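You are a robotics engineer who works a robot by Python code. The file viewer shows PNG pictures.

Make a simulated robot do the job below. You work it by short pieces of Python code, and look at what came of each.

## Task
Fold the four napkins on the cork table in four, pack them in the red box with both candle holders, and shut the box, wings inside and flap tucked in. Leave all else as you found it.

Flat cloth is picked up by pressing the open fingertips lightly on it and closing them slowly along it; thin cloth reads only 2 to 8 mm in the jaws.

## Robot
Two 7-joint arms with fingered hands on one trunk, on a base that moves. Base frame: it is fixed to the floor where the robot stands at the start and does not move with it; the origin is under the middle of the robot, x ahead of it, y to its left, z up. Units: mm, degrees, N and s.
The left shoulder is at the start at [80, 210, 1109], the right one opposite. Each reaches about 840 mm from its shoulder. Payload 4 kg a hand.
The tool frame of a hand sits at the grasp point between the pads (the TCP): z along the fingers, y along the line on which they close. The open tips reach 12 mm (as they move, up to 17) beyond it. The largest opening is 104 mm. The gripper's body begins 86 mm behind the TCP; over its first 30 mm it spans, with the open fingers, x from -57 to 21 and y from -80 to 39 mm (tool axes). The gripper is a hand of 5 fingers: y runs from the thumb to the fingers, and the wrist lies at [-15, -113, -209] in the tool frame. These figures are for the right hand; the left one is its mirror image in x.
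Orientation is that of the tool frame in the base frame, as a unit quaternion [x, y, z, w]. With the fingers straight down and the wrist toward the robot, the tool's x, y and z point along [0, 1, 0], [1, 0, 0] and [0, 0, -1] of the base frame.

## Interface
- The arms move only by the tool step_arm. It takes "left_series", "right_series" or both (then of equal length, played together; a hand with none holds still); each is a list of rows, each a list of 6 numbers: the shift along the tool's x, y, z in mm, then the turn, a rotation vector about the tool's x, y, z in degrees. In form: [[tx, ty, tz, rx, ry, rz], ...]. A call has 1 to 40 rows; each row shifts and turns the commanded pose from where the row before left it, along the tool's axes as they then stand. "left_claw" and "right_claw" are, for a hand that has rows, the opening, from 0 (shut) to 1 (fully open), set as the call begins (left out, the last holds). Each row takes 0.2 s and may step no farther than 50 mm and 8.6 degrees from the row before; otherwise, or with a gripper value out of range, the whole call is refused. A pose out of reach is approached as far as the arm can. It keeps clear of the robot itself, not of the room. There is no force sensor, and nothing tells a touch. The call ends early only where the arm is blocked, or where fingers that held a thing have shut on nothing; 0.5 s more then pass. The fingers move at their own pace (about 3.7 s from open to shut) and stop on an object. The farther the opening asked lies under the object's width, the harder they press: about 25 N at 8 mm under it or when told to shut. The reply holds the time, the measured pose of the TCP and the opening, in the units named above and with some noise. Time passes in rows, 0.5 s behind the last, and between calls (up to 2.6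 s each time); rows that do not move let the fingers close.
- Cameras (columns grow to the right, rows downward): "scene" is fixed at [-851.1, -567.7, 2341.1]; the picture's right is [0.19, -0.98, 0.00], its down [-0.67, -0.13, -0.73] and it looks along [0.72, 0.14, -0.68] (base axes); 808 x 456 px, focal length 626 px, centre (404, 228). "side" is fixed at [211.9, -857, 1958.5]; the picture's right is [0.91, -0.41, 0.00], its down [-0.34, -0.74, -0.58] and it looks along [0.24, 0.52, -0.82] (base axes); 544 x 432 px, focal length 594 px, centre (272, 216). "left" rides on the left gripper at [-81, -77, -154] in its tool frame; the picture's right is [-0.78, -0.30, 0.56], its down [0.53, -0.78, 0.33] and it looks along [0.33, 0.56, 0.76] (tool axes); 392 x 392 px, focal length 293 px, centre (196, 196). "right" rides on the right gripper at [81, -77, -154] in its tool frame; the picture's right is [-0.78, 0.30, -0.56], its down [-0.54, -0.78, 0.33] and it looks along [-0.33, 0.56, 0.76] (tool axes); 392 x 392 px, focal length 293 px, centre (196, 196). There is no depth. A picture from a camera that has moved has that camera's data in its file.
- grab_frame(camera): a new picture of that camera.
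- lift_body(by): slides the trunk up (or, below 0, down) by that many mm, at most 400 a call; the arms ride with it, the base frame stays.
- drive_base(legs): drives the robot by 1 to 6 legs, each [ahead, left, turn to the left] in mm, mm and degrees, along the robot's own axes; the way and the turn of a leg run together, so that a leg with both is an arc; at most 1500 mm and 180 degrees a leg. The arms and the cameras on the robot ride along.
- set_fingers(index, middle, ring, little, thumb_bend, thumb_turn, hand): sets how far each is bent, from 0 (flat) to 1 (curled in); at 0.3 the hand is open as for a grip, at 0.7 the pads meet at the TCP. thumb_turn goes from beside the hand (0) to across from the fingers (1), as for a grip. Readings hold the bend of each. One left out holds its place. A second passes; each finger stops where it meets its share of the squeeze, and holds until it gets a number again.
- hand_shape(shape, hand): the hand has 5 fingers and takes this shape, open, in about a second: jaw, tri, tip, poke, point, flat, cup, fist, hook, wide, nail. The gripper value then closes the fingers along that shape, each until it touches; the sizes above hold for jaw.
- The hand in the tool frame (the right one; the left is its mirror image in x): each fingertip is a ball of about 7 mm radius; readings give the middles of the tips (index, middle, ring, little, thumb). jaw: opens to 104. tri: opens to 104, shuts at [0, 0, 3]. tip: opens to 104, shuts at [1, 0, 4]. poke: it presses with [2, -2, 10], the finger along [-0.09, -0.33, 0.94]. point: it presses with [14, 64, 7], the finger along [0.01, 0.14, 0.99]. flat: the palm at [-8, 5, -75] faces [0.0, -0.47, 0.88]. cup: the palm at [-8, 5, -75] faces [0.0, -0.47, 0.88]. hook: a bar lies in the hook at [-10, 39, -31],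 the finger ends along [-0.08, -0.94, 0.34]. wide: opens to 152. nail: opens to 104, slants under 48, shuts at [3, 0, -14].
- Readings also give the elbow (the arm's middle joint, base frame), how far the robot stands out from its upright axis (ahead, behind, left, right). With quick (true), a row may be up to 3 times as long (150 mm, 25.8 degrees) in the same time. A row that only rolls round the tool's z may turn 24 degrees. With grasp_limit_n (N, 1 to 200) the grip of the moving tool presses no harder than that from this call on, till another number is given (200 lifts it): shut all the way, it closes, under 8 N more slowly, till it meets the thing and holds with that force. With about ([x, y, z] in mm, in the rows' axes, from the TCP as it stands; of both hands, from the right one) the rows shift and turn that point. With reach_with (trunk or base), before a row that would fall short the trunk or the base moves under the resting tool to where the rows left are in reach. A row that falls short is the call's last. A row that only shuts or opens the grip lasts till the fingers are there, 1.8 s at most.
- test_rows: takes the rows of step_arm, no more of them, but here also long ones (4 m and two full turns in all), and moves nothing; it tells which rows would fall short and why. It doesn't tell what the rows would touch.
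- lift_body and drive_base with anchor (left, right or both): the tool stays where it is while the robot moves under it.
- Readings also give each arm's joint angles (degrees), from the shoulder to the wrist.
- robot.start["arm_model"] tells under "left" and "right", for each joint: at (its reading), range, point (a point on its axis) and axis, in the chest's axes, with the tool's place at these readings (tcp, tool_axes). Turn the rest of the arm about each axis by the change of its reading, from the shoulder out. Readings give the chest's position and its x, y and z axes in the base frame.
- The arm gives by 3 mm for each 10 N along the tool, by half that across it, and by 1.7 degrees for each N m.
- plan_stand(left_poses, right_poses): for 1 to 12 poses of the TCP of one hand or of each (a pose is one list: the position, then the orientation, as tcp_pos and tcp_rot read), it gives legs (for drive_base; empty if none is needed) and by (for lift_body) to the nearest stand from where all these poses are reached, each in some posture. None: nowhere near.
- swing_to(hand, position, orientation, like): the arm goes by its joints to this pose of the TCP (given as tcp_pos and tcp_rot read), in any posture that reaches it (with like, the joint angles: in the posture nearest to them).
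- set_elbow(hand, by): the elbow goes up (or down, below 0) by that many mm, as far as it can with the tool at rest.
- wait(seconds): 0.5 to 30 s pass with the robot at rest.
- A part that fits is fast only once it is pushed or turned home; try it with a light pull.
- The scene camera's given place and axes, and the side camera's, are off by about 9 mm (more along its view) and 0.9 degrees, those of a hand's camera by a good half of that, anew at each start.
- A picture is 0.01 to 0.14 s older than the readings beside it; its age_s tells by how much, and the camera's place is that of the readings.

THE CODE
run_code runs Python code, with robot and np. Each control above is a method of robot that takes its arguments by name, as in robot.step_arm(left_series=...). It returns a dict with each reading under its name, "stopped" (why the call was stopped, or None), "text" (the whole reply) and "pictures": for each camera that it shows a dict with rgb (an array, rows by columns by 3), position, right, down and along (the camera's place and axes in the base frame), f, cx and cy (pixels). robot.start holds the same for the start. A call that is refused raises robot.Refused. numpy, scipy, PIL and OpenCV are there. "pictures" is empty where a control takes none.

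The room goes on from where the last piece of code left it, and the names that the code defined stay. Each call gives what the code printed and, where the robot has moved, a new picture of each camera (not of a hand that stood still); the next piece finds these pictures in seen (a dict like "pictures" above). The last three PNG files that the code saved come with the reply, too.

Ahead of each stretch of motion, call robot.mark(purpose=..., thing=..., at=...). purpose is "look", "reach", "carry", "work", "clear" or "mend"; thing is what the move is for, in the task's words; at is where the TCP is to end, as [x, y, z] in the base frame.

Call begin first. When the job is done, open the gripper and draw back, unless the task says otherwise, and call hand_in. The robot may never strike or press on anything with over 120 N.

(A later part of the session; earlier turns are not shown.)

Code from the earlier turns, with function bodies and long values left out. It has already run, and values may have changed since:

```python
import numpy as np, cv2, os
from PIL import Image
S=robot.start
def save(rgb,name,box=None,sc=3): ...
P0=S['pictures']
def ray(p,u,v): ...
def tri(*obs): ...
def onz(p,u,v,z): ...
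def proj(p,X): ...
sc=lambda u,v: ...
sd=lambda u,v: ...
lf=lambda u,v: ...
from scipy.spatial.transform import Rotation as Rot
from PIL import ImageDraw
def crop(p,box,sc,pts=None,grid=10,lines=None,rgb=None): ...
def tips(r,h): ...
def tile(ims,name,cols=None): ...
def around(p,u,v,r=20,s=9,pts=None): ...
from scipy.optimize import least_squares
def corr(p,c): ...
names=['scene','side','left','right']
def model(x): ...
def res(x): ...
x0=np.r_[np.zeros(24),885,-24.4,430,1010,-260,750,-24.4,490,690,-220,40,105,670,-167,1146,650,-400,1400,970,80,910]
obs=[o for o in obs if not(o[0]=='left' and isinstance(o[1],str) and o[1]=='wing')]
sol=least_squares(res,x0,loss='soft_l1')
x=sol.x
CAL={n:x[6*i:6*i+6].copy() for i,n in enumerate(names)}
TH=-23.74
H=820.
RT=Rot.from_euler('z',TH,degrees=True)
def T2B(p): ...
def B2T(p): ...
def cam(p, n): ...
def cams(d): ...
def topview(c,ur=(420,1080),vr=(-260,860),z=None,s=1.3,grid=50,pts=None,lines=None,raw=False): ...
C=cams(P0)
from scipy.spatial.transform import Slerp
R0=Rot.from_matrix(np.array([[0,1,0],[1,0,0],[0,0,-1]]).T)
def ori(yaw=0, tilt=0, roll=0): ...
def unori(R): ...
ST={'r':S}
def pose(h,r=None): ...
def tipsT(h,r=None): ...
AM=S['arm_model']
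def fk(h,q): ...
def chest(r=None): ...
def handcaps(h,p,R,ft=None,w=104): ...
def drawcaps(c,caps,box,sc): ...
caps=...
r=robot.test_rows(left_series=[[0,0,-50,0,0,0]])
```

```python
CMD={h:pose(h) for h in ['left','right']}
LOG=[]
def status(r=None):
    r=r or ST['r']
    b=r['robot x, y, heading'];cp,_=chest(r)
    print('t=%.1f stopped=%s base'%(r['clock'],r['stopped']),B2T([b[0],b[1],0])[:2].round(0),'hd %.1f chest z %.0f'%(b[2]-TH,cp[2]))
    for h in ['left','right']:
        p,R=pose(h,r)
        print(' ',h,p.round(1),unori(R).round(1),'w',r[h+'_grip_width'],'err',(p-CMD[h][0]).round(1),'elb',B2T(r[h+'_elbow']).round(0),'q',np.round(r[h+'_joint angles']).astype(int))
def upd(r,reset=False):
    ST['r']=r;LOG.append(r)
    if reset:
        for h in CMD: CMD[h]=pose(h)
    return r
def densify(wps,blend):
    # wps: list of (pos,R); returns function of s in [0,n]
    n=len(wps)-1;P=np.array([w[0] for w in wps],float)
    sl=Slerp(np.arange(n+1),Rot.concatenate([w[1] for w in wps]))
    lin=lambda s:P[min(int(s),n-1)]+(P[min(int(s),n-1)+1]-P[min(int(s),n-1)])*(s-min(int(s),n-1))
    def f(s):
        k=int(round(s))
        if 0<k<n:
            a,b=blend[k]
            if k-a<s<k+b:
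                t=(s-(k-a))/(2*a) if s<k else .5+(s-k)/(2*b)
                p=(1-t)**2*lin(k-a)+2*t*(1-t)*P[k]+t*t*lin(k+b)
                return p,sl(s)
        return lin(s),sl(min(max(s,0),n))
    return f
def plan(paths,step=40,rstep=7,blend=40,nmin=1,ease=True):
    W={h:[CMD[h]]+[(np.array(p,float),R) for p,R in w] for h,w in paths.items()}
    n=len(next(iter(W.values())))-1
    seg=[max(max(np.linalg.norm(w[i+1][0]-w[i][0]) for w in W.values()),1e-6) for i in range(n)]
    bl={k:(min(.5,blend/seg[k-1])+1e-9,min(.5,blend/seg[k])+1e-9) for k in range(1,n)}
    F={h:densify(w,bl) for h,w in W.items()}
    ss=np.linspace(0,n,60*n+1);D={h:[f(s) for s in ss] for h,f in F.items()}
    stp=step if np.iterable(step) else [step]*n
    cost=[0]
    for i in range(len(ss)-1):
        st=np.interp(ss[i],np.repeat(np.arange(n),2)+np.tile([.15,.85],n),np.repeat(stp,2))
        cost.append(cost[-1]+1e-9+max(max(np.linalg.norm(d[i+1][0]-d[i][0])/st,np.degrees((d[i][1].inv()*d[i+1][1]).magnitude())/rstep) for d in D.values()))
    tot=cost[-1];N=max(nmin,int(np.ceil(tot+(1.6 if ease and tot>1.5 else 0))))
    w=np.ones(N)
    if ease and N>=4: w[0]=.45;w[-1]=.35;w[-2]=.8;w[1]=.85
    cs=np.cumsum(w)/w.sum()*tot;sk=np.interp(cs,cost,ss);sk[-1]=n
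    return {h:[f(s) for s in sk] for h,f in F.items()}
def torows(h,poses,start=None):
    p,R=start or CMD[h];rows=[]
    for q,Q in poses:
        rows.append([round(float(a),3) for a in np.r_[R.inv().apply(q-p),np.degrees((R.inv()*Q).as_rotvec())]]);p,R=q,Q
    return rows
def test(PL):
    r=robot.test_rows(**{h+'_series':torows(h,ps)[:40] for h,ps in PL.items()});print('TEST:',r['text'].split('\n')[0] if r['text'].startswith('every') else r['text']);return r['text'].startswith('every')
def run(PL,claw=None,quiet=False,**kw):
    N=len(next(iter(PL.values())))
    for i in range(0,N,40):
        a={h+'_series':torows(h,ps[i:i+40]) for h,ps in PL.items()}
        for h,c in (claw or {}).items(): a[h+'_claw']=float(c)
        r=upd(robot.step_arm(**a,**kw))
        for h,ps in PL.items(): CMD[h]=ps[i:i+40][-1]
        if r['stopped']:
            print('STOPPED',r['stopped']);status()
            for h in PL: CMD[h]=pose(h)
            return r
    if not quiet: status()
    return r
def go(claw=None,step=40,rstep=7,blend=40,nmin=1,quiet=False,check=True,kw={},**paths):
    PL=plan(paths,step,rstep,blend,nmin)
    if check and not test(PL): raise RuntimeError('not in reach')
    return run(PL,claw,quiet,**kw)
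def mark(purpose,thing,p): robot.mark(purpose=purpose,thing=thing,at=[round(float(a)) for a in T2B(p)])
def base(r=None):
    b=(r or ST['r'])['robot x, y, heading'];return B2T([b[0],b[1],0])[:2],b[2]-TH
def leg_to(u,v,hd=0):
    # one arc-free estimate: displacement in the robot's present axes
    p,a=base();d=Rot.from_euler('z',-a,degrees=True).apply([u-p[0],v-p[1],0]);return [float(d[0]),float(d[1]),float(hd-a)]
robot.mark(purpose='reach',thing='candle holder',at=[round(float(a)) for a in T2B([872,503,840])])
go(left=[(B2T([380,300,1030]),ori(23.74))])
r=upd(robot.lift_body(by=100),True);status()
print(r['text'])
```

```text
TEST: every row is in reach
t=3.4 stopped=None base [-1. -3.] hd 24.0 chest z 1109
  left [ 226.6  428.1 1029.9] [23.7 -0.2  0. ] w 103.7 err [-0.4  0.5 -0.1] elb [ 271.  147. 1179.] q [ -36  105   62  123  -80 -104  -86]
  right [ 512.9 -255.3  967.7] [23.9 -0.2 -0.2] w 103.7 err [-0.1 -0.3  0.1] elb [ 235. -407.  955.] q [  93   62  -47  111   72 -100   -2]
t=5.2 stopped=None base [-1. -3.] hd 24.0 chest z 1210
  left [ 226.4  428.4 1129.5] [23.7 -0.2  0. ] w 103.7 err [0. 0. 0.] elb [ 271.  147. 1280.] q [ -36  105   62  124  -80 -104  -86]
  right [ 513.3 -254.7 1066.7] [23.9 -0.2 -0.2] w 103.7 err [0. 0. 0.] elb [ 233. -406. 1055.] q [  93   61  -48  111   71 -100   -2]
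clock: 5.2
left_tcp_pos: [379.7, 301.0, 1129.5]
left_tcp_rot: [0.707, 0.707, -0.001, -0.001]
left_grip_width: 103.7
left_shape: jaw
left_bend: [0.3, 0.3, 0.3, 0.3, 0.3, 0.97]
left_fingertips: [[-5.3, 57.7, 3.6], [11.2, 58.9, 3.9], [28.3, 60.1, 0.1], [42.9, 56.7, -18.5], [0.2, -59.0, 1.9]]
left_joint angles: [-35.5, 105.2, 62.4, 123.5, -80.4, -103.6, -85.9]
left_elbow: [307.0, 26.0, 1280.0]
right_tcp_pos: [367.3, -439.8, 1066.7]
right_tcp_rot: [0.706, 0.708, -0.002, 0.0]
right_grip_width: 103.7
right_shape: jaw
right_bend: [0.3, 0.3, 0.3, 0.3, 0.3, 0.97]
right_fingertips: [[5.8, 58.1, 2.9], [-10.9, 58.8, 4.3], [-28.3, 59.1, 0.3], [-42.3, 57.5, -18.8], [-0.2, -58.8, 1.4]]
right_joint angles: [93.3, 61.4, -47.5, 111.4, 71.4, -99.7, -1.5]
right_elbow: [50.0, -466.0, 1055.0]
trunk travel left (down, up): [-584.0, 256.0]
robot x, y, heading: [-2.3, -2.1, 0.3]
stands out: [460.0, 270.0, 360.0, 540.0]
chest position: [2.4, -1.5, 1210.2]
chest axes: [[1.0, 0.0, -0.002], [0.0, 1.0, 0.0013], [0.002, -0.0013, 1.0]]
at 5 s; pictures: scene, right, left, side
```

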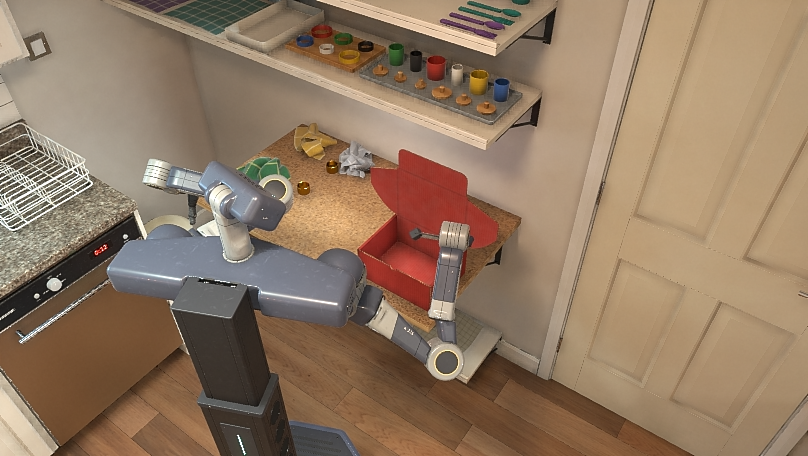

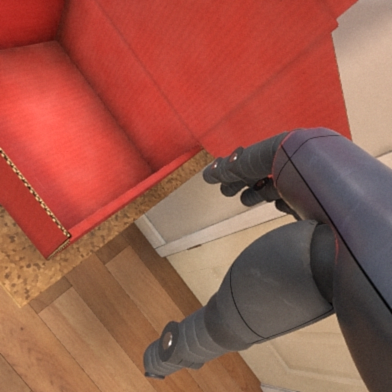

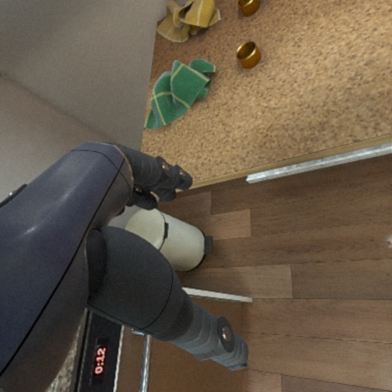

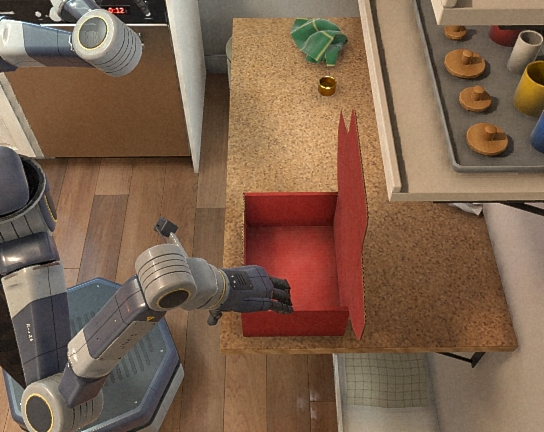

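```python
LIM=np.array(AM['left']['range'])
def fk_fast(h,q):
    m=AM[h];R=np.eye(3);t=np.zeros(3);pts=[]
    for i in range(7):
        p=R@m['point'][i]+t;a=R@m['axis'][i];a=a/np.linalg.norm(a);pts.append(p)
        th=np.radians(q[i]-m['at'][i]);K=np.array([[0,-a[2],a[1]],[a[2],0,-a[0]],[-a[1],a[0],0]])
        Q=np.eye(3)+np.sin(th)*K+(1-np.cos(th))*K@K;R=Q@R;t=Q@(t-p)+p
    return R@m['tcp']+t,R@np.array(m['tool_axes']).T,np.array(pts)
QN={'right':np.array([50,70,-45,100,60,-80,0.]),'left':np.array([50,70,45,100,-60,-80,0.])}
def ik(h,p,R,ch=None,q0=None,wq=0.02,qpref=None):
    cp,cR=ch or chest();pl=cR.inv().apply(np.array(p,float)-cp);Rl=(cR.inv()*R).as_matrix()
    q0=QN[h] if q0 is None else np.array(q0,float);qp=q0 if qpref is None else qpref
    def f(q):
        a,M,_=fk_fast(h,q)
        return np.r_[a-pl,200*Rot.from_matrix(M.T@Rl).as_rotvec(),wq*(q-qp)]
    s=least_squares(f,np.clip(q0,LIM[:,0]+2.1,LIM[:,1]-2.1),bounds=(LIM[:,0]+2,LIM[:,1]-2))
    _,_,pts=fk_fast(h,s.x)
    return s.x,np.linalg.norm(s.fun[:6]),cR.apply(pts[3])+cp
def CH(u,v,z,hd=0): return np.array([u,v,z],float),Rot.from_euler('z',hd,degrees=True)
print(fk('left',ST['r']['left_joint angles'])[0],chest()[1].inv().apply(pose('left')[0]-chest()[0]))
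for p in [pose('left')]:
    print(ik('left',*p))
for ch in [CH(200,380,1210),CH(80,380,1210),CH(80,380,1280)]:
  print(ch[0])
  for h,p,o in [('right',(872,503,840),(30,8)),('right',(714,508,840),(25,0)),('right',(585,35,845),(0,-8)),('right',(650,35,845),(0,5)),('left',(640,750,835),(0,0)),('left',(500,560,835),(0,0)),('left',(800,560,835),(0,0)),('left',(520,560,1150),(0,0)),('left',(520,560,1150),(0,45)),('left',(520,400,1300),(0,45))]:
    q,e,el=ik(h,p,ori(*o),ch);print(' ',h,p,o,q.round(0),round(e,1),el.round(0))
Cn=cams(seen);print([onz(Cn['left'],248,180,z) for z in (200,300,400,790)])
```

```text
[375.3  304.38 -79.96] [377.46 302.4  -80.34]
(array([ -31.06,   96.19,   57.93,  123.23,  -74.17, -113.  ,  -82.8 ]), np.float64(0.019054640212193975), array([ 283.41,  170.25, 1232.09]))
[ 200.  380. 1210.]
  right (872, 503, 840) (30, 8) [-14.  63. -58.  31.  39. -37.  16.] 0.0 [ 537.  217. 1065.]
  right (714, 508, 840) (25, 0) [ -4.  50. -66.  71.  20. -67.  44.] 0.0 [ 503.  171. 1012.]
  right (585, 35, 845) (0, -8) [ 73.   8. -42. 111.  20. -91. -25.] 0.0 [274. 140. 912.]
  right (650, 35, 845) (0, 5) [ 70.   9. -41. 106.  24. -74. -26.] 0.0 [276. 139. 912.]
  left (640, 750, 835) (0, 0) [ 15.  11.  22. 102.  18. -83. -36.] 0.0 [317. 595. 912.]
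  left (500, 560, 835) (0, 0) [-86.  71. 144. 134.   3. -62. -84.] 0.1 [ 288.  303. 1127.]
  left (800, 560, 835) (0, 0) [-16.  30.  20.  78.  -7. -69.  -5.] 0.0 [405. 548. 941.]
  left (520, 560, 1150) (0, 0) [ -64.   92.   37.  134.  -94. -113.  -65.] 0.0 [ 397.  316. 1207.]
  left (520, 560, 1150) (0, 45) [  45.  122.  -49.  145.   78. -113.  103.] 78.4 [ 450.  789. 1358.]
  left (520, 400, 1300) (0, 45) [ -70.   70.  -13.  126.  -80. -113.  -13.] 0.0 [ 375.  334. 1090.]
[  80.  380. 1210.]
  right (872, 503, 840) (30, 8) [-22.  71. -47.   4.  52. -20.  -9.] 62.0 [ 423.  260. 1098.]
  right (714, 508, 840) (25, 0) [-15.  64. -61.  36.  36. -50.  27.] 0.0 [ 418.  222. 1069.]
  right (585, 35, 845) (0, -8) [ 67.  40. -65.  88.  36. -76.   3.] 0.0 [217.  -8. 977.]
  right (650, 35, 845) (0, 5) [ 61.  37. -59.  82.  33. -60.  -0.] 0.0 [228.  11. 967.]
  left (640, 750, 835) (0, 0) [  3.  32.  34.  78.   4. -75. -37.] 0.0 [304. 588. 947.]
  left (500, 560, 835) (0, 0) [-78.  54. 114. 116. -19. -64. -54.] 0.0 [ 192.  346. 1041.]
  left (800, 560, 835) (0, 0) [-15.  58.  43.  38. -28. -52. -12.] 0.0 [ 392.  513. 1039.]
  left (520, 560, 1150) (0, 0) [ -48.   82.   45.  115.  -66. -113.  -47.] 0.0 [ 344.  362. 1156.]
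  left (520, 560, 1150) (0, 45) [-22.  23.  15. 145.  -9. -85.  -4.] 6.5 [247. 551. 926.]
  left (520, 400, 1300) (0, 45) [ -40.   67.  -12.  118.  -44. -110.    5.] 0.0 [ 368.  423. 1077.]
[  80.  380. 1280.]
  right (872, 503, 840) (30, 8) [-22.  65. -47.   4.  50. -13.  -8.] 84.5 [ 410.  257. 1140.]
  right (714, 508, 840) (25, 0) [-21.  61. -60.  21.  38. -37.  24.] 0.0 [ 405.  249. 1127.]
  right (585, 35, 845) (0, -8) [ 67.  33. -66.  80.  31. -66.  -2.] 0.0 [ 204.   19. 1026.]
  right (650, 35, 845) (0, 5) [ 60.  32. -59.  73.  31. -49.  -6.] 0.0 [ 219.   33. 1021.]
  left (640, 750, 835) (0, 0) [  4.  28.  33.  69.   8. -64. -40.] 0.0 [ 285.  590. 1007.]
  left (500, 560, 835) (0, 0) [-77.  52. 123. 106. -10. -53. -62.] 0.0 [ 195.  351. 1104.]
  left (800, 560, 835) (0, 0) [-11.  58.  48.  24. -35. -38. -10.] 0.0 [ 397.  528. 1109.]
  left (520, 560, 1150) (0, 0) [ -47.   64.   49.  121.  -49. -113.  -40.] 0.0 [ 327.  388. 1137.]
  left (520, 560, 1150) (0, 45) [ -1.  -7.  -6. 144.  -8. -56.   5.] 0.0 [104. 595. 984.]
  left (520, 400, 1300) (0, 45) [ -38.   50.  -16.  126.  -45. -103.   12.] 0.0 [ 334.  462. 1074.]
[array([744.5, 807.4, 200. ]), array([693.2, 762.8, 300. ]), array([642. , 718.2, 400. ]), array([442.2, 544.5, 790. ])]
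at 5 s; pictures: none, as the robot has not moved
```

```python
def ik_sw(h,p,R,sw,ch=None):
    # sw: 0 elbow straight down, + outward (90 = level), - inward
    cp,cR=ch or chest();pl=cR.inv().apply(np.array(p,float)-cp);Rl=(cR.inv()*R).as_matrix()
    m=AM[h];s=1 if h=='left' else -1
    sh=np.array(m['point'][1]);wl=np.array(m['tool_axes'])@(np.array(m['point'][5])-m['tcp']);w=pl+Rl@wl
    d=w-sh;Ld=np.linalg.norm(d)
    if Ld>600:return None
    n=d/Ld;dn=np.array([0,0,-1.]);dn=dn-n*(dn@n);dn/=np.linalg.norm(dn);out=np.cross(n,dn)*s
    e=sh+d/2+np.sqrt(300.6**2-Ld**2/4)*(np.cos(np.radians(sw))*dn+np.sin(np.radians(sw))*out)
    ua=(e-sh)/300.6
    q0=np.array([np.degrees(np.arctan2(ua[1]*s,ua[0])),np.degrees(np.arccos(-ua[2])),45*s,180-2*np.degrees(np.arcsin(Ld/601.2)),-50*s,-70,0.])
    def f(q):
        a,M,pts=fk_fast(h,q);return np.r_[a-pl,200*Rot.from_matrix(M.T@Rl).as_rotvec(),.3*(pts[3]-e)]
    so=least_squares(f,q0);q=(so.x+180)%360-180
    return q,bool(np.all((q>LIM[:,0])&(q<LIM[:,1]))),cR.apply(e)+cp
for sw in (0,20,40,60,80,100,120): print(sw,ik_sw('left',*pose('left'),sw))
print(ik_sw('right',*pose('right'),50))
for ch in [CH(80,380,1210),CH(40,380,1300)]:
  print(ch[0])
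  for h,p,o in [('left',(500,560,835),(0,0)),('left',(500,560,835),(-25,0)),('left',(520,560,1150),(0,0)),('left',(520,560,1150),(-25,20)),('left',(520,400,1300),(-30,45))]:
    print(' ',p,o)
    for sw in (20,50,80,110):
        r_=ik_sw(h,p,ori(*o),sw,ch);print('    ',sw,r_[0].round(0),r_[1],r_[2].round(0))
```

```text
0 (array([  29.6 ,   59.42,   -0.16,  123.26,   31.53, -145.4 ,    2.47]), False, array([ 136.74,  424.08, 1040.29]))
20 (array([  49.43,   62.45,  -19.45,  123.27,   56.  , -133.1 ,   21.94]), False, array([  56.78,  473.21, 1054.61]))
40 (array([  66.39,   70.68,  -35.83,  123.26,   71.14, -117.33,   31.5 ]), False, array([ -23.66,  502.77, 1095.47]))
60 (array([  79.75,   82.54,  -48.53,  123.26,   82.11, -100.22,   35.79]), True, array([ -94.86,  509.19, 1157.92]))
80 (array([ 90.2 ,  96.69, -58.18, 123.26,  91.71, -82.67,  36.74]), True, array([-148.26,  491.7 , 1234.45]))
100 (array([ 98.72, 112.23, -65.61, 123.26, 101.9 , -65.21,  34.59]), True, array([-177.39,  452.4 , 1315.81]))
120 (array([ -64.96, -125.87,  -66.07, -138.46,  108.51,   45.61, -142.4 ]), False, array([-178.76,  396.05, 1392.19]))
(array([ 97.97,  66.72, -54.62, 110.76,  76.19, -92.76,   0.07]), True, array([ 215.66, -424.52, 1081.42]))
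[  80.  380. 1210.]
  (500, 560, 835) (0, 0)
     20 [  94.   17. -109.  116.    3.  -75.   22.] True [134. 685. 925.]
     50 [  87.   44.   63. -132. -168.  -79.   50.] False [188. 794. 989.]
     80 [  71.   68.   59. -131.   17.   72. -103.] False [ 265.  846. 1090.]
     110 [  55.   91.   49. -131.   19.   64.  -75.] False [ 344.  828. 1201.]
  (500, 560, 835) (-25, 0)
     20 [ 116.   19.   60. -128.   26.   81.  170.] False [135. 679. 923.]
     50 [  94.   44.   67. -128.   32.   68. -166.] False [164. 794. 987.]
     80 [  72.   65. -115.  113.   36.  -47.   35.] True [ 225.  859. 1089.]
     110 [  59.   86. -129.  113.   27.  -33.   68.] True [ 301.  856. 1201.]
  (520, 560, 1150) (0, 0)
     20 [  14.   66.  -19.  115.   27. -138.   26.] False [ 415.  665. 1072.]
     50 [  37.   79.  -42.  115.   58. -121.   50.] False [ 383.  779. 1139.]
     80 [  53.   99.  -59.  115. -102.   97. -121.] True [ 323.  840. 1245.]
     110 [  72.  119.  113. -130.   92.   71. -111.] False [ 253.  833. 1362.]
  (520, 560, 1150) (-25, 20)
     20 [  37.   55.  -23.  126.   54. -108.   12.] True [ 340.  740. 1022.]
     50 [ 62.  71. -48. 126.  69. -85.  24.] True [ 277.  844. 1097.]
     80 [ 77.  93. -64. 126.  81. -59.  31.] True [ 209.  888. 1215.]
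     110 [  95.  116.  109. -141.  -99.  -32.   48.] False [ 155.  861. 1345.]
  (520, 400, 1300) (-30, 45)
     20 [  -2.   71.  -16.  125.   25. -106.   20.] True [ 435.  588. 1093.]
     50 [ 23.  82. -36. 125.  42. -91.  42.] True [ 426.  716. 1155.]
     80 [  42.  101.  -50.  125. -127.   71. -120.] True [ 369.  802. 1253.]
     110 [  66.  118.  126. -140.   54.   53.  -94.] False [ 278.  823. 1360.]
[  40.  380. 1300.]
  (500, 560, 835) (0, 0)
     20 [ -70.  -18. -127. -111. -179.  -65.   22.] False [ 105.  674. 1011.]
     50 [ -97.  -39. -119. -111. -173.  -64.   49.] False [ 159.  771. 1062.]
     80 [-122.  -56.   59.   96.   11.  -53.   75.] False [ 239.  818. 1142.]
     110 [  49.   79.   44. -111.   12.   55.  -74.] False [ 322.  802. 1231.]
  (500, 560, 835) (-25, 0)
     20 [ -98.  -15.   90.   93. -154.   58.  160.] True [ 109.  671. 1010.]
     50 [  76.   36. -105.   93.   33.  -47.    4.] True [ 144.  773. 1061.]
     80 [-115.  -57.   62.   93.   32.  -35.   32.] False [ 211.  831. 1142.]
     110 [-129.  -74.   47.   93.   18.  -25.   72.] False [ 291.  828. 1231.]
  (520, 560, 1150) (0, 0)
     20 [  19.   49.  -27.  114.   18. -119.   21.] False [ 317.  670. 1088.]
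     50 [  41.   65.  -56.  114.   44. -106.   44.] True [ 308.  782. 1165.]
     80 [  59.   86.  105. -129.   62.   89. -114.] False [ 287.  840. 1285.]
     110 [  63.  113.   92. -129.   73.   64. -104.] False [ 259.  830. 1417.]
  (520, 560, 1150) (-25, 20)
     20 [ 44.  36. -36. 123.  43. -90.  -2.] True [ 228.  713. 1048.]
     50 [  66.   57.  -66.  123. -126.   70. -165.] True [ 200.  825. 1129.]
     80 [ 74.  82. -84. 123.  60. -48.  32.] True [ 183.  882. 1256.]
     110 [  81.  109.   84. -138. -135.  -30.   67.] False [ 181.  869. 1397.]
  (520, 400, 1300) (-30, 45)
     20 [  7.  48. -26. 127.  21. -84.  15.] True [ 325.  628. 1085.]
     50 [  39.   61.  123. -142.   28.   79. -136.] False [ 336.  747. 1163.]
     80 [  52.   86.  109. -142.   30.   65. -110.] False [ 318.  817. 1288.]
     110 [  59.  114.  101. -142.   24.   52.  -80.] False [ 274.  817. 1424.]
at 5 s; pictures: none, as the robot has not moved
```

```python
def ik_sw(h,p,R,sw,ch=None):
    cp,cR=ch or chest();pl=cR.inv().apply(np.array(p,float)-cp);Rl=(cR.inv()*R).as_matrix()
    m=AM[h];s=1 if h=='left' else -1
    sh=np.array(m['point'][1]);wl=np.array(m['tool_axes'])@(np.array(m['point'][5])-m['tcp']);w=pl+Rl@wl
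    d=w-sh;Ld=np.linalg.norm(d)
    if Ld>600:return np.zeros(7),False,np.array([Ld,0,0])
    n=d/Ld;dn=np.array([0,0,-1.]);dn=dn-n*(dn@n);dn/=np.linalg.norm(dn);out=np.cross(n,dn)*s
    e=sh+d/2+np.sqrt(300.6**2-Ld**2/4)*(np.cos(np.radians(sw))*dn+np.sin(np.radians(sw))*out)
    ua=(e-sh)/300.6
    q0=np.array([np.degrees(np.arctan2(ua[1]*s,ua[0])),np.degrees(np.arccos(-ua[2])),-60,180-2*np.degrees(np.arcsin(Ld/601.2)),40,-70,0.])
    def f(q):
        a,M,pts=fk_fast(h,q);return np.r_[a-pl,200*Rot.from_matrix(M.T@Rl).as_rotvec(),.3*(pts[3]-e)]
    so=least_squares(f,q0);q=(so.x+180)%360-180
    return q,bool(np.all((q>LIM[:,0])&(q<LIM[:,1]))),cR.apply(e)+cp
pL=B2T([390,250,1070]);RL=ori(23.74-15,10)
q,ok,el=ik_sw('left',pL,RL,45);print(q,ok,el)
qa=np.array(ST['r']['left_joint angles']);cp,cR=chest()
for t in np.linspace(0,1,7): print((cR.apply(fk_fast('left',qa+(q-qa)*t)[0])+cp).round(0))
```

```text
[ 79.06  57.35 -54.96 133.69  65.86 -92.43  18.34] True [ -81.86  461.73 1038.57]
[ 224.  429. 1130.]
[ 183.  545. 1258.]
[ 154.  559. 1391.]
[ 199.  518. 1443.]
[ 277.  487. 1372.]
[ 302.  460. 1215.]
[ 256.  386. 1070.]
at 5 s; pictures: none, as the robot has not moved
```

```python
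def swing(h,p,R,like=None):
    a=dict(hand=h,position=[float(v) for v in T2B(p)],orientation=[float(v) for v in (RT*R).as_quat()])
    if like is not None:a['like']=[float(v) for v in like]
    r=upd(robot.swing_to(**a));CMD[h]=pose(h);status();return r
pL=B2T([420,230,1050]);RL=ori(23.74-10,10)
q,ok,el=ik_sw('left',pL,RL,45);print(q,ok,el)
try:
    r=swing('left',pL,RL,q)
except robot.Refused as e: print('refused',e)
```

```text
[ 70.11  53.97 -60.36 132.12  50.55 -92.76  25.63] True [ -44.55  460.17 1025.65]
t=10.2 stopped=None base [-1. -3.] hd 24.0 chest z 1209
  left [ 292.   380.1 1049.9] [13.7 10.1  0.1] w 103.7 err [0. 0. 0.] elb [ -63.  475. 1050.] q [ 74  60 -65 132  54 -88  29]
  right [ 512.8 -254.4 1068. ] [23.9 -0.2 -0.3] w 103.7 err [-0.5  0.3  1.3] elb [ 235. -407. 1055.] q [  93   62  -47  111   72 -100   -2]
at 10 s; pictures: scene, left, side
```

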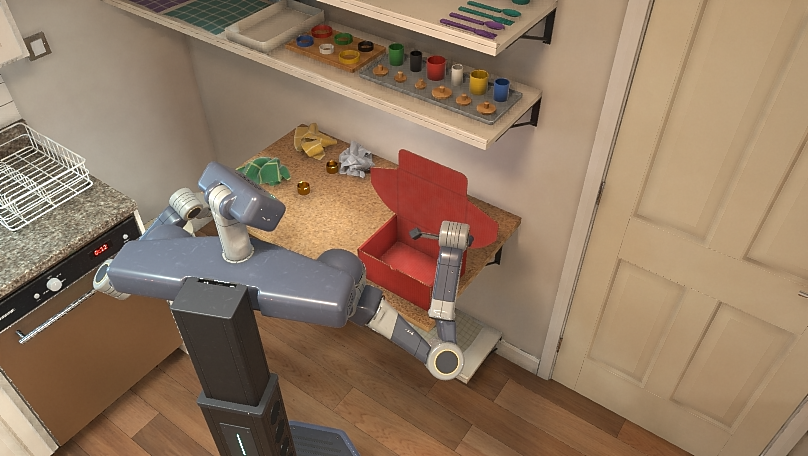

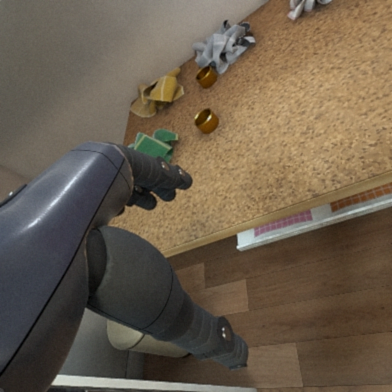

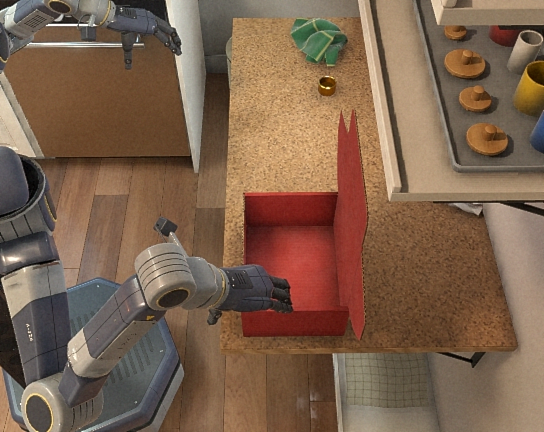

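```python
print('counter',onz(C['scene'],302/2.2,447/2.2,900),'rack',onz(C['scene'],205/2.2,408/2.2,905),onz(C['scene'],35/2.2,505/2.2,905))
def leg_to(u,v,hd=0):
    p,a=base();ph=hd-a
    d=Rot.from_euler('z',-a-ph/2,degrees=True).apply([u-p[0],v-p[1],0])
    k=1 if abs(ph)<1e-3 else np.radians(ph/2)/np.sin(np.radians(ph/2))
    return [float(d[0]*k),float(d[1]*k),float(ph)]
print(leg_to(200,350))
r=upd(robot.drive_base(legs=[leg_to(200,350)]),True);status()
```

```text
counter [261.4 880.5 900. ] rack [ 229.  1088.6  905. ] [ -62.6 1095.9  905. ]
[272.322211188578, 305.43453174810946, -24.04]
t=13.2 stopped=None base [202. 346.] hd 0.1 chest z 1209
  left [ 624.3  578.4 1049.4] [-10.2  10.1   0.1] w 103.7 err [0. 0. 0.] elb [ 336.  808. 1050.] q [ 74  60 -65 132  54 -88  29]
  right [ 569.7  -91.1 1067.9] [ 0.2 -0.2 -0.3] w 103.7 err [0. 0. 0.] elb [ 253. -118. 1055.] q [  93   62  -47  111   72 -100   -2]
at 13 s; pictures: scene, right, left, side
```

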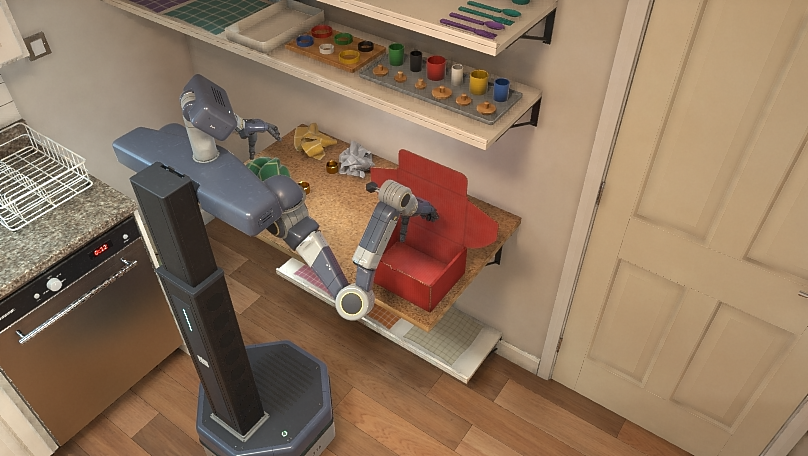

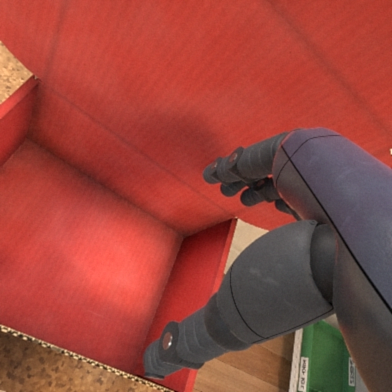

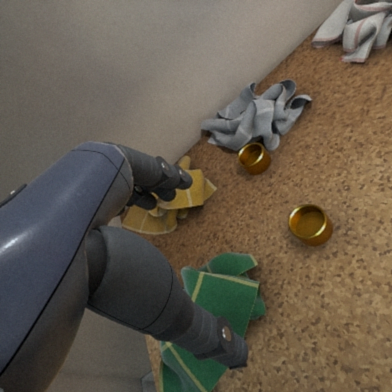

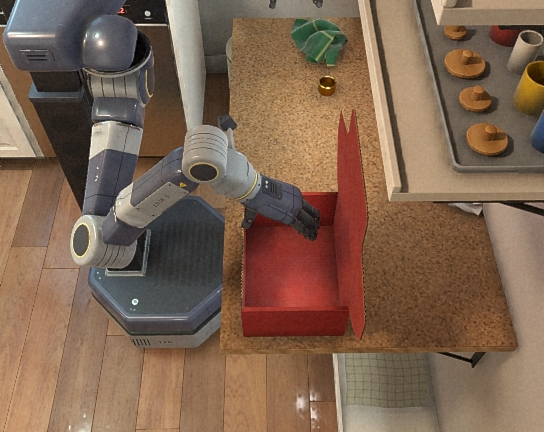

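```python
import json,glob
def load(n,name):
    j=json.load(open('pics/%03d_%s.json'%(n,name)));j={k:(np.array(v) if isinstance(v,list) else v) for k,v in j.items()}
    j['rgb']=np.array(Image.open('pics/%03d_%s.png'%(n,name)).convert('RGB'));return j
print(sorted(os.listdir('pics')));print({k:v for k,v in load(1,'left').items() if k!='rgb'})
Cn=cams(seen)
tile([topview(Cn['left'],(560,1080),(150,860),s=1.3),topview(Cn['side'],(560,1080),(150,860),s=1.3)],'a.png',1)
tile([crop(Cn['left'],(280,195,345,255),9),crop(Cn['left'],(225,125,290,185),9)],'b.png')
crop(Cn['right'],(0,0,392,392),3,grid=20,lines=[[[500,77,939],[703,77,939],[703,-202,939],[500,-202,939],[500,77,939]],[[503,67,823],[700,67,823],[700,-192,823],[503,-192,823]]]).save('c.png')
```

```text
['000_left.json', '000_left.png', '000_right.json', '000_right.png', '000_scene.json', '000_scene.png', '000_side.json', '000_side.png', '001_left.json', '001_left.png', '001_right.json', '001_right.png', '001_scene.json', '001_scene.png', '001_side.json', '001_side.png', '003_left.json', '003_left.png', '003_right.json', '003_right.png', '003_scene.json', '003_scene.png', '003_side.json', '003_side.png', '007_left.json', '007_left.png', '007_right.json', '007_right.png', '007_scene.json', '007_scene.png', '007_side.json', '007_side.png', '009_left.json', '009_left.png', '009_right.json', '009_right.png', '009_scene.json', '009_scene.png', '009_side.json', '009_side.png', '011_left.json', '011_left.png', '011_right.json', '011_right.png', '011_scene.json', '011_scene.png', '011_side.json', '011_side.png']
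{'position': array([ 471.3, -124. , 1196.2]), 'right': array([-0.3 , -0.78, -0.56]), 'down': array([-0.78,  0.54, -0.33]), 'along': array([ 0.55,  0.33, -0.76]), 'f': 293.4, 'cx': 196.0, 'cy': 196.0, 'age_s': 0.05}
at 13 s; pictures: a.png, b.png, c.png
```

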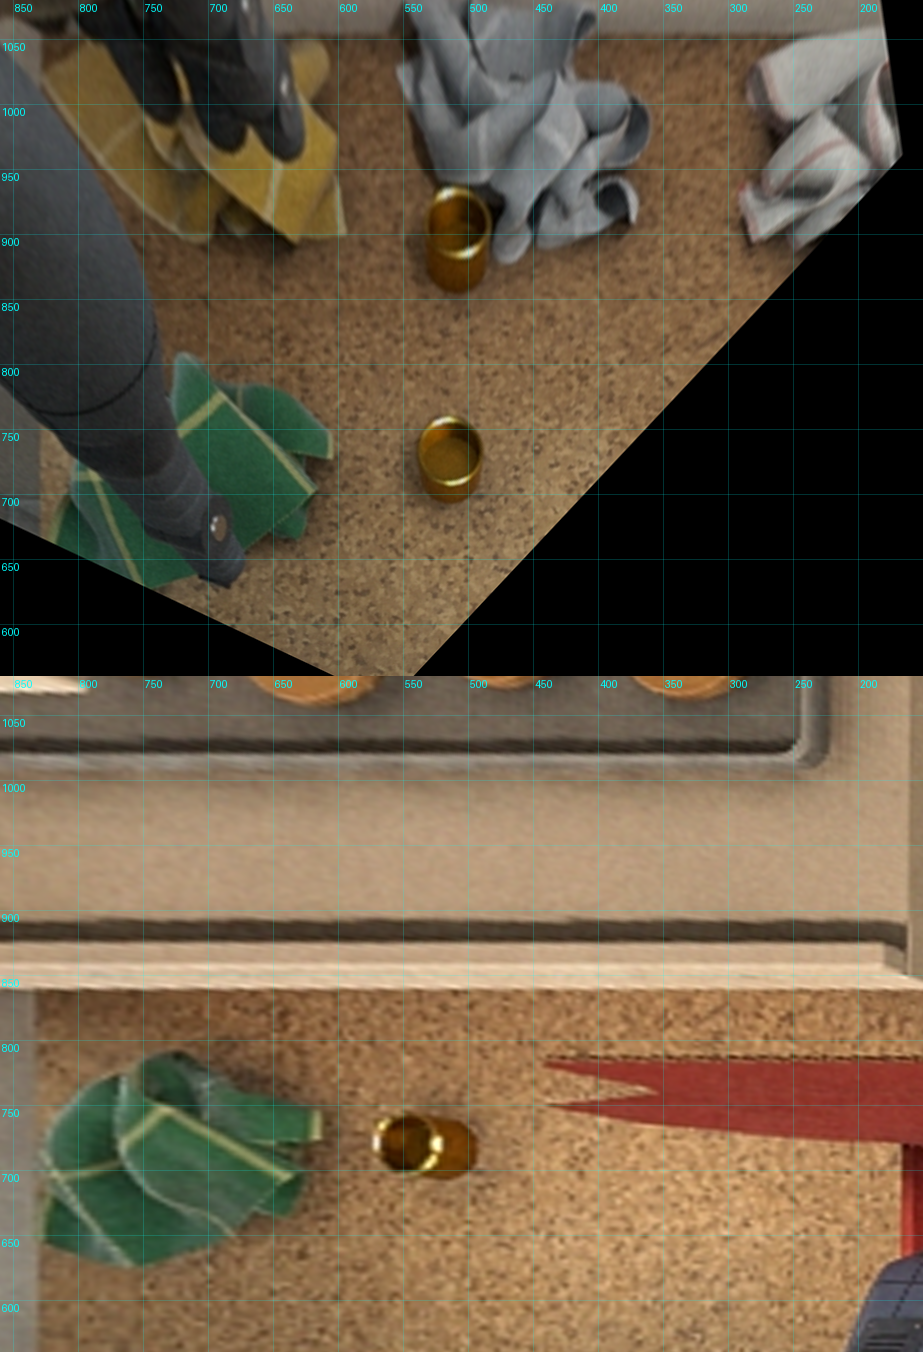

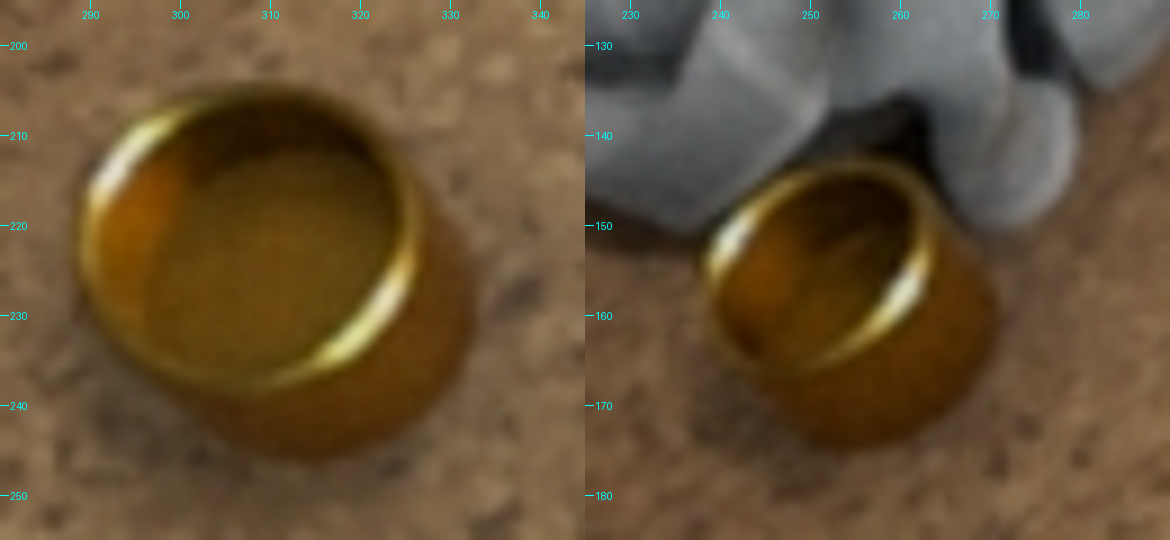

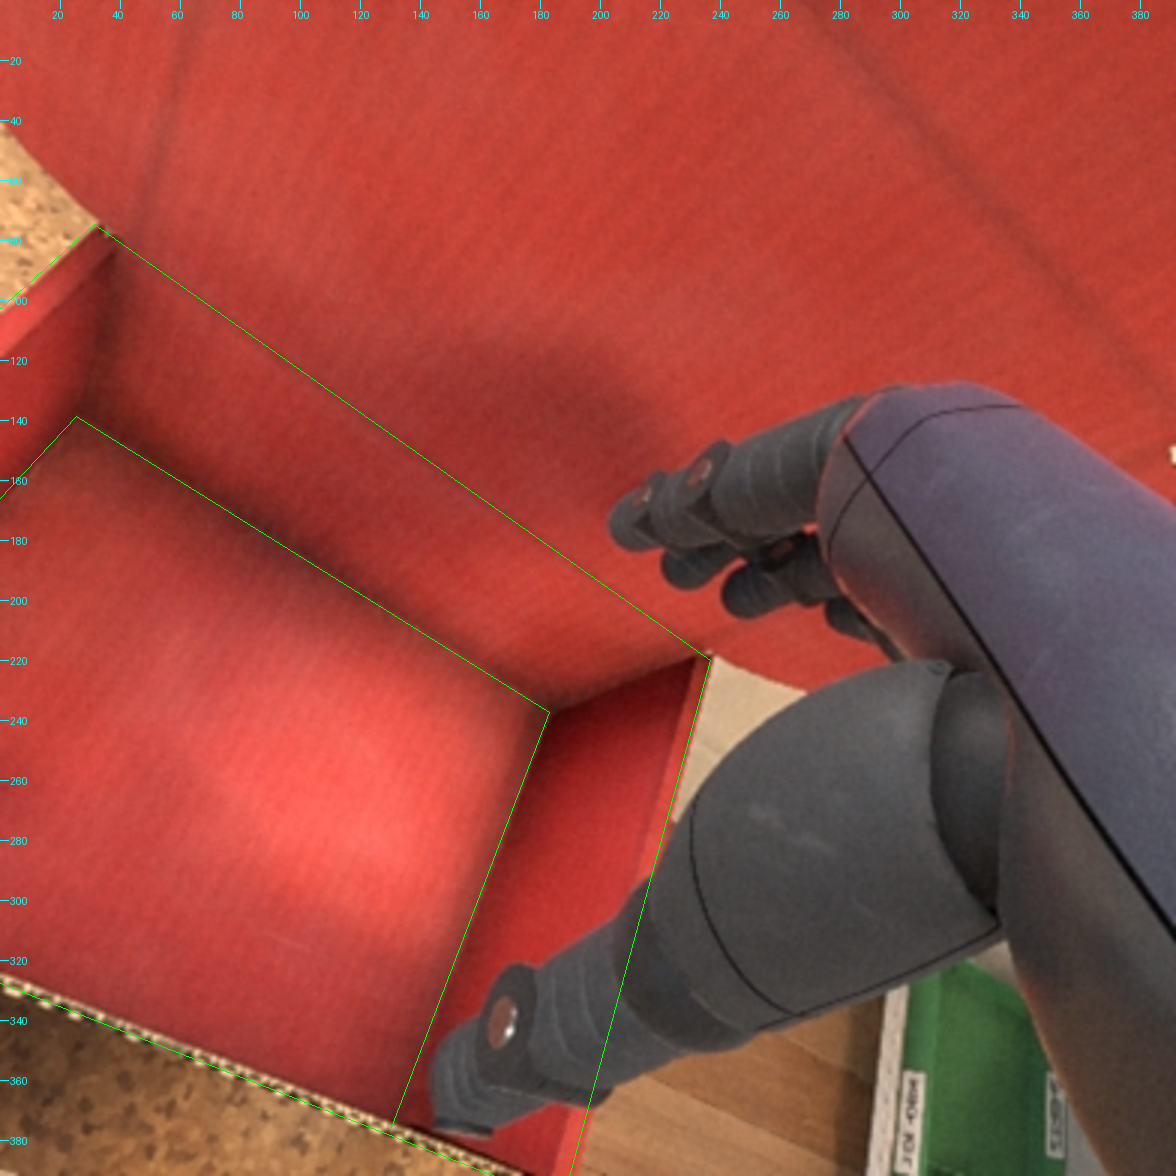

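```python
for h,p,o in [('right',(716,513,848),(25,-10)),('right',(878,508,848),(30,10)),('right',(560,36,850),(0,-10)),('right',(560,36,990),(0,-10)),('right',(640,36,990),(0,10)),('left',(570,790,1010),(-15,10))]:
    print(' ',p,o)
    for sw in (30,50,70):
        r_=ik_sw(h,p,ori(*o),sw);print('    ',sw,r_[0].round(0),r_[1],r_[2].round(0))
hA=np.array([716,513,848.]);RA=ori(25,-8)
pA=hA+RA.apply([2.5,0,0])
mark('reach','candle holder',pA)
go(right=[((560,130,1040),ori(12,0)),((690,450,935),RA),(pA+[0,0,50],RA)],left=[((590,700,1030),ori(-13,10)),((570,785,1012),ori(-15,10)),((570,790,1010),ori(-15,10))],claw={'right':0.66},blend=80)
print(ST['r']['right_fingertips'])
```

```text
(716, 513, 848) (25, -10)
     30 [-24.  52. -38.  55.  16. -75.  31.] True [ 493.  222. 1011.]
     50 [-17.  59. -60.  55.  31. -72.  39.] True [ 527.  196. 1045.]
     70 [-13.  67. -79.  55.  46. -66.  47.] True [ 555.  184. 1090.]
  (878, 508, 848) (30, 10)
     30 [-24.  62. -32.  24.  21. -36.  11.] True [ 522.  235. 1055.]
     50 [-21.  65. -54.  24.  35. -34.  17.] True [ 538.  219. 1072.]
     70 [-19.  69. -74.  24.  50. -32.  23.] True [ 551.  211. 1096.]
  (560, 36, 850) (0, -10)
     30 [111.  26. -96. 119.  29. -86.  -2.] False [216.  23. 941.]
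     50 [ 106.   43. -102.  119.   38.  -77.   12.] True [205. -53. 993.]
     70 [ 100.   59. -109.  119.   43.  -66.   26.] True [ 216. -114. 1063.]
  (560, 36, 990) (0, -10)
     30 [  74.   40.  -50.  126.   46. -115.   11.] False [318. -42. 973.]
     50 [  86.   56.  -68.  126.   59. -101.   22.] True [ 279. -104. 1035.]
     70 [ 92.  73. -79. 126.  68. -85.  30.] True [ 253. -145. 1118.]
  (640, 36, 990) (0, 10)
     30 [ 81.  35. -61. 125.  37. -87.   6.] True [290. -23. 957.]
     50 [ 90.  51. -77. 125.  45. -76.  20.] True [ 262.  -90. 1018.]
     70 [ 93.  69. -88. 125.  50. -63.  32.] True [ 248. -137. 1100.]
  (570, 790, 1010) (-15, 10)
     30 [ 99.  44. -47. 108.  73. -94. -31.] True [240. 753. 982.]
     50 [110.  57. -66. 108.  85. -78. -28.] False [ 181.  786. 1039.]
     70 [115.  73. -80. 108.  97. -62. -28.] False [ 143.  810. 1116.]
TEST: every row is in reach
t=18.1 stopped=None base [202. 346.] hd 0.1 chest z 1209
  left [ 569.3  788.5 1010.2] [-14.7  10.1  -0.2] w 103.7 err [-0.7 -1.5  0.2] elb [250. 743. 974.] q [ 96  41 -42 109  72 -97 -32]
  right [713.7 514.8 898.2] [25.1 -8.  -0.3] w 68.2 err [-1.3 -0.5  0.2] elb [ 555.  179. 1091.] q [-13  68 -72  62  41 -74  47]
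[[6.4, 41.3, 3.8], [-11.2, 41.4, 4.1], [-26.9, 41.9, 0.2], [-42.3, 43.4, -12.8], [0.3, -42.1, 3.3]]
at 18 s; pictures: scene, right, left, side
```

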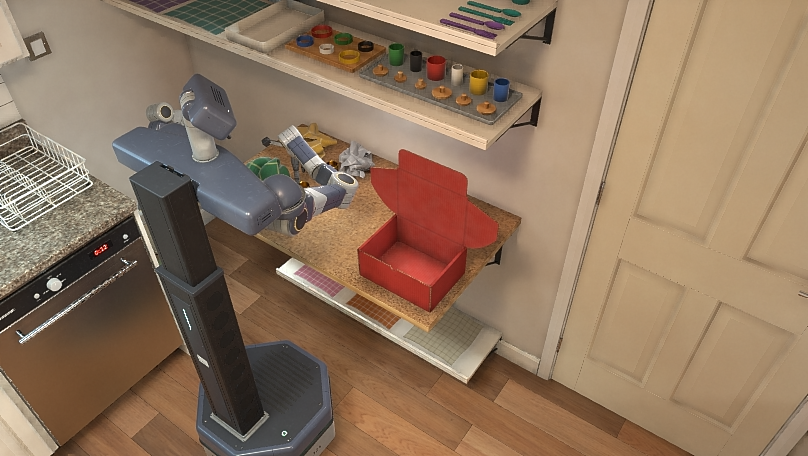

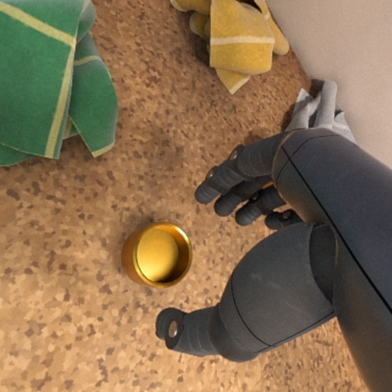

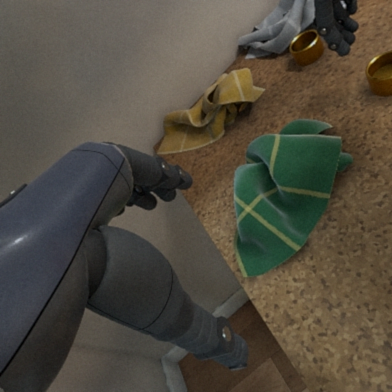

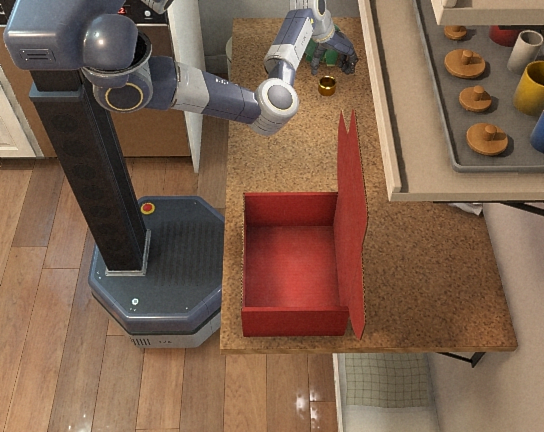

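```python
def lastn(): return int(json.load(open('now.json'))['side'].split('/')[1][:3])
print(lastn())
def hp(im,s):
    g=cv2.cvtColor(im,cv2.COLOR_RGB2GRAY).astype(np.float32)
    return cv2.GaussianBlur(g,(0,0),1.2*s)-cv2.GaussianBlur(g,(0,0),6*s)
def corkmask(im):
    hsv=cv2.cvtColor(cv2.GaussianBlur(im,(0,0),2),cv2.COLOR_RGB2HSV)
    return (hsv[...,0]>9)&(hsv[...,0]<21)&(hsv[...,1]>70)&(hsv[...,1]<175)&(hsv[...,2]>50)
def texmatch(c1,c2,ur=(460,1050),vr=(-220,825),win=24,sr=10,thr=.55):
    a=topview(c1,ur,vr,s=1,raw=True);b=topview(c2,ur,vr,s=1,raw=True);ma=corkmask(a);mb=corkmask(b);ga=hp(a,1);gb=hp(b,1);out=[]
    for y in range(win+sr,a.shape[0]-win-sr,36):
        for x_ in range(win+sr,a.shape[1]-win-sr,36):
            if ma[y-win:y+win,x_-win:x_+win].mean()<.98 or mb[y-win-4:y+win+4,x_-win-4:x_+win+4].mean()<.98:continue
            m=cv2.matchTemplate(gb[y-win-sr:y+win+sr,x_-win-sr:x_+win+sr],ga[y-win:y+win,x_-win:x_+win],cv2.TM_CCOEFF_NORMED)
            j,i=np.unravel_index(m.argmax(),m.shape)
            if m[j,i]<thr or min(i,j)==0 or max(i,j)==2*sr:continue
            dx=i-sr+.5*(m[j,i-1]-m[j,i+1])/(m[j,i-1]-2*m[j,i]+m[j,i+1]);dy=j-sr+.5*(m[j-1,i]-m[j+1,i])/(m[j-1,i]-2*m[j,i]+m[j+1,i])
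            X1=np.array([ur[1]-y,vr[1]-x_,H]);X2=X1-[dy,dx,0]
            out.append((proj(c1,X1),proj(c2,X2),X2-X1))
    return out
n=lastn()
VIEWS=[(1,'side'),(11,'scene'),(1,'left'),(7,'left'),(9,'left'),(11,'left'),(n,'left'),(1,'right'),(7,'right'),(n,'right')]
RAW={v:load(*v) for v in VIEWS};MT=[]
for i,a in enumerate(VIEWS):
    for b in VIEWS[i+1:]:
        m=texmatch(cam(RAW[a],a[1]),cam(RAW[b],b[1]))
        if len(m)>=2:
            print(a,b,len(m),np.median([k[2] for k in m],0)[:2]);MT.append((a,b,np.array([k[0] for k in m]),np.array([k[1] for k in m])))
Cn=cams(seen)
ring=lambda c,z,r=22.5:[[c[0]+r*np.cos(t),c[1]+r*np.sin(t),z] for t in np.linspace(0,2*np.pi,30)]
crop(Cn['right'],(100,150,260,370),5,tipsT('right'),20,[ring(hA,855),ring(hA,820)]).save('a.png')
```

```text
14
(1, 'side') (11, 'scene') 24 [-1.8  -0.07]
(1, 'side') (1, 'left') 27 [-1.5   0.03]
(1, 'side') (7, 'left') 51 [-0.61  0.14]
(1, 'side') (9, 'left') 45 [-2.23  0.01]
(1, 'side') (11, 'left') 16 [-0.49 -0.59]
(1, 'side') (14, 'left') 8 [-0.14 -0.89]
(1, 'side') (14, 'right') 5 [-0.12  0.1 ]
(11, 'scene') (1, 'left') 34 [-0.04 -0.44]
(11, 'scene') (7, 'left') 35 [ 1.61 -0.46]
(11, 'scene') (9, 'left') 50 [-0.7  -0.78]
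(11, 'scene') (11, 'left') 23 [ 0.65 -0.8 ]
(11, 'scene') (14, 'left') 10 [ 0.9 -2.6]
(11, 'scene') (14, 'right') 8 [ 1.66 -0.03]
(1, 'left') (7, 'left') 14 [0.66 1.12]
(1, 'left') (9, 'left') 55 [-0.8   0.08]
(1, 'left') (11, 'left') 11 [0.49 0.68]
(7, 'left') (9, 'left') 66 [-1.47 -1.05]
(7, 'left') (11, 'left') 30 [-0.76 -0.29]
(7, 'left') (14, 'left') 12 [-1.01 -0.39]
(7, 'left') (14, 'right') 15 [-0.21  0.89]
(9, 'left') (11, 'left') 35 [1.32 0.96]
(9, 'left') (14, 'left') 7 [1.13 1.21]
(9, 'left') (14, 'right') 14 [2.1  2.61]
(11, 'left') (14, 'left') 6 [0.15 0.24]
(11, 'left') (14, 'right') 16 [0.83 1.63]
(14, 'left') (14, 'right') 7 [0.84 1.43]
at 18 s; pictures: a.png
```

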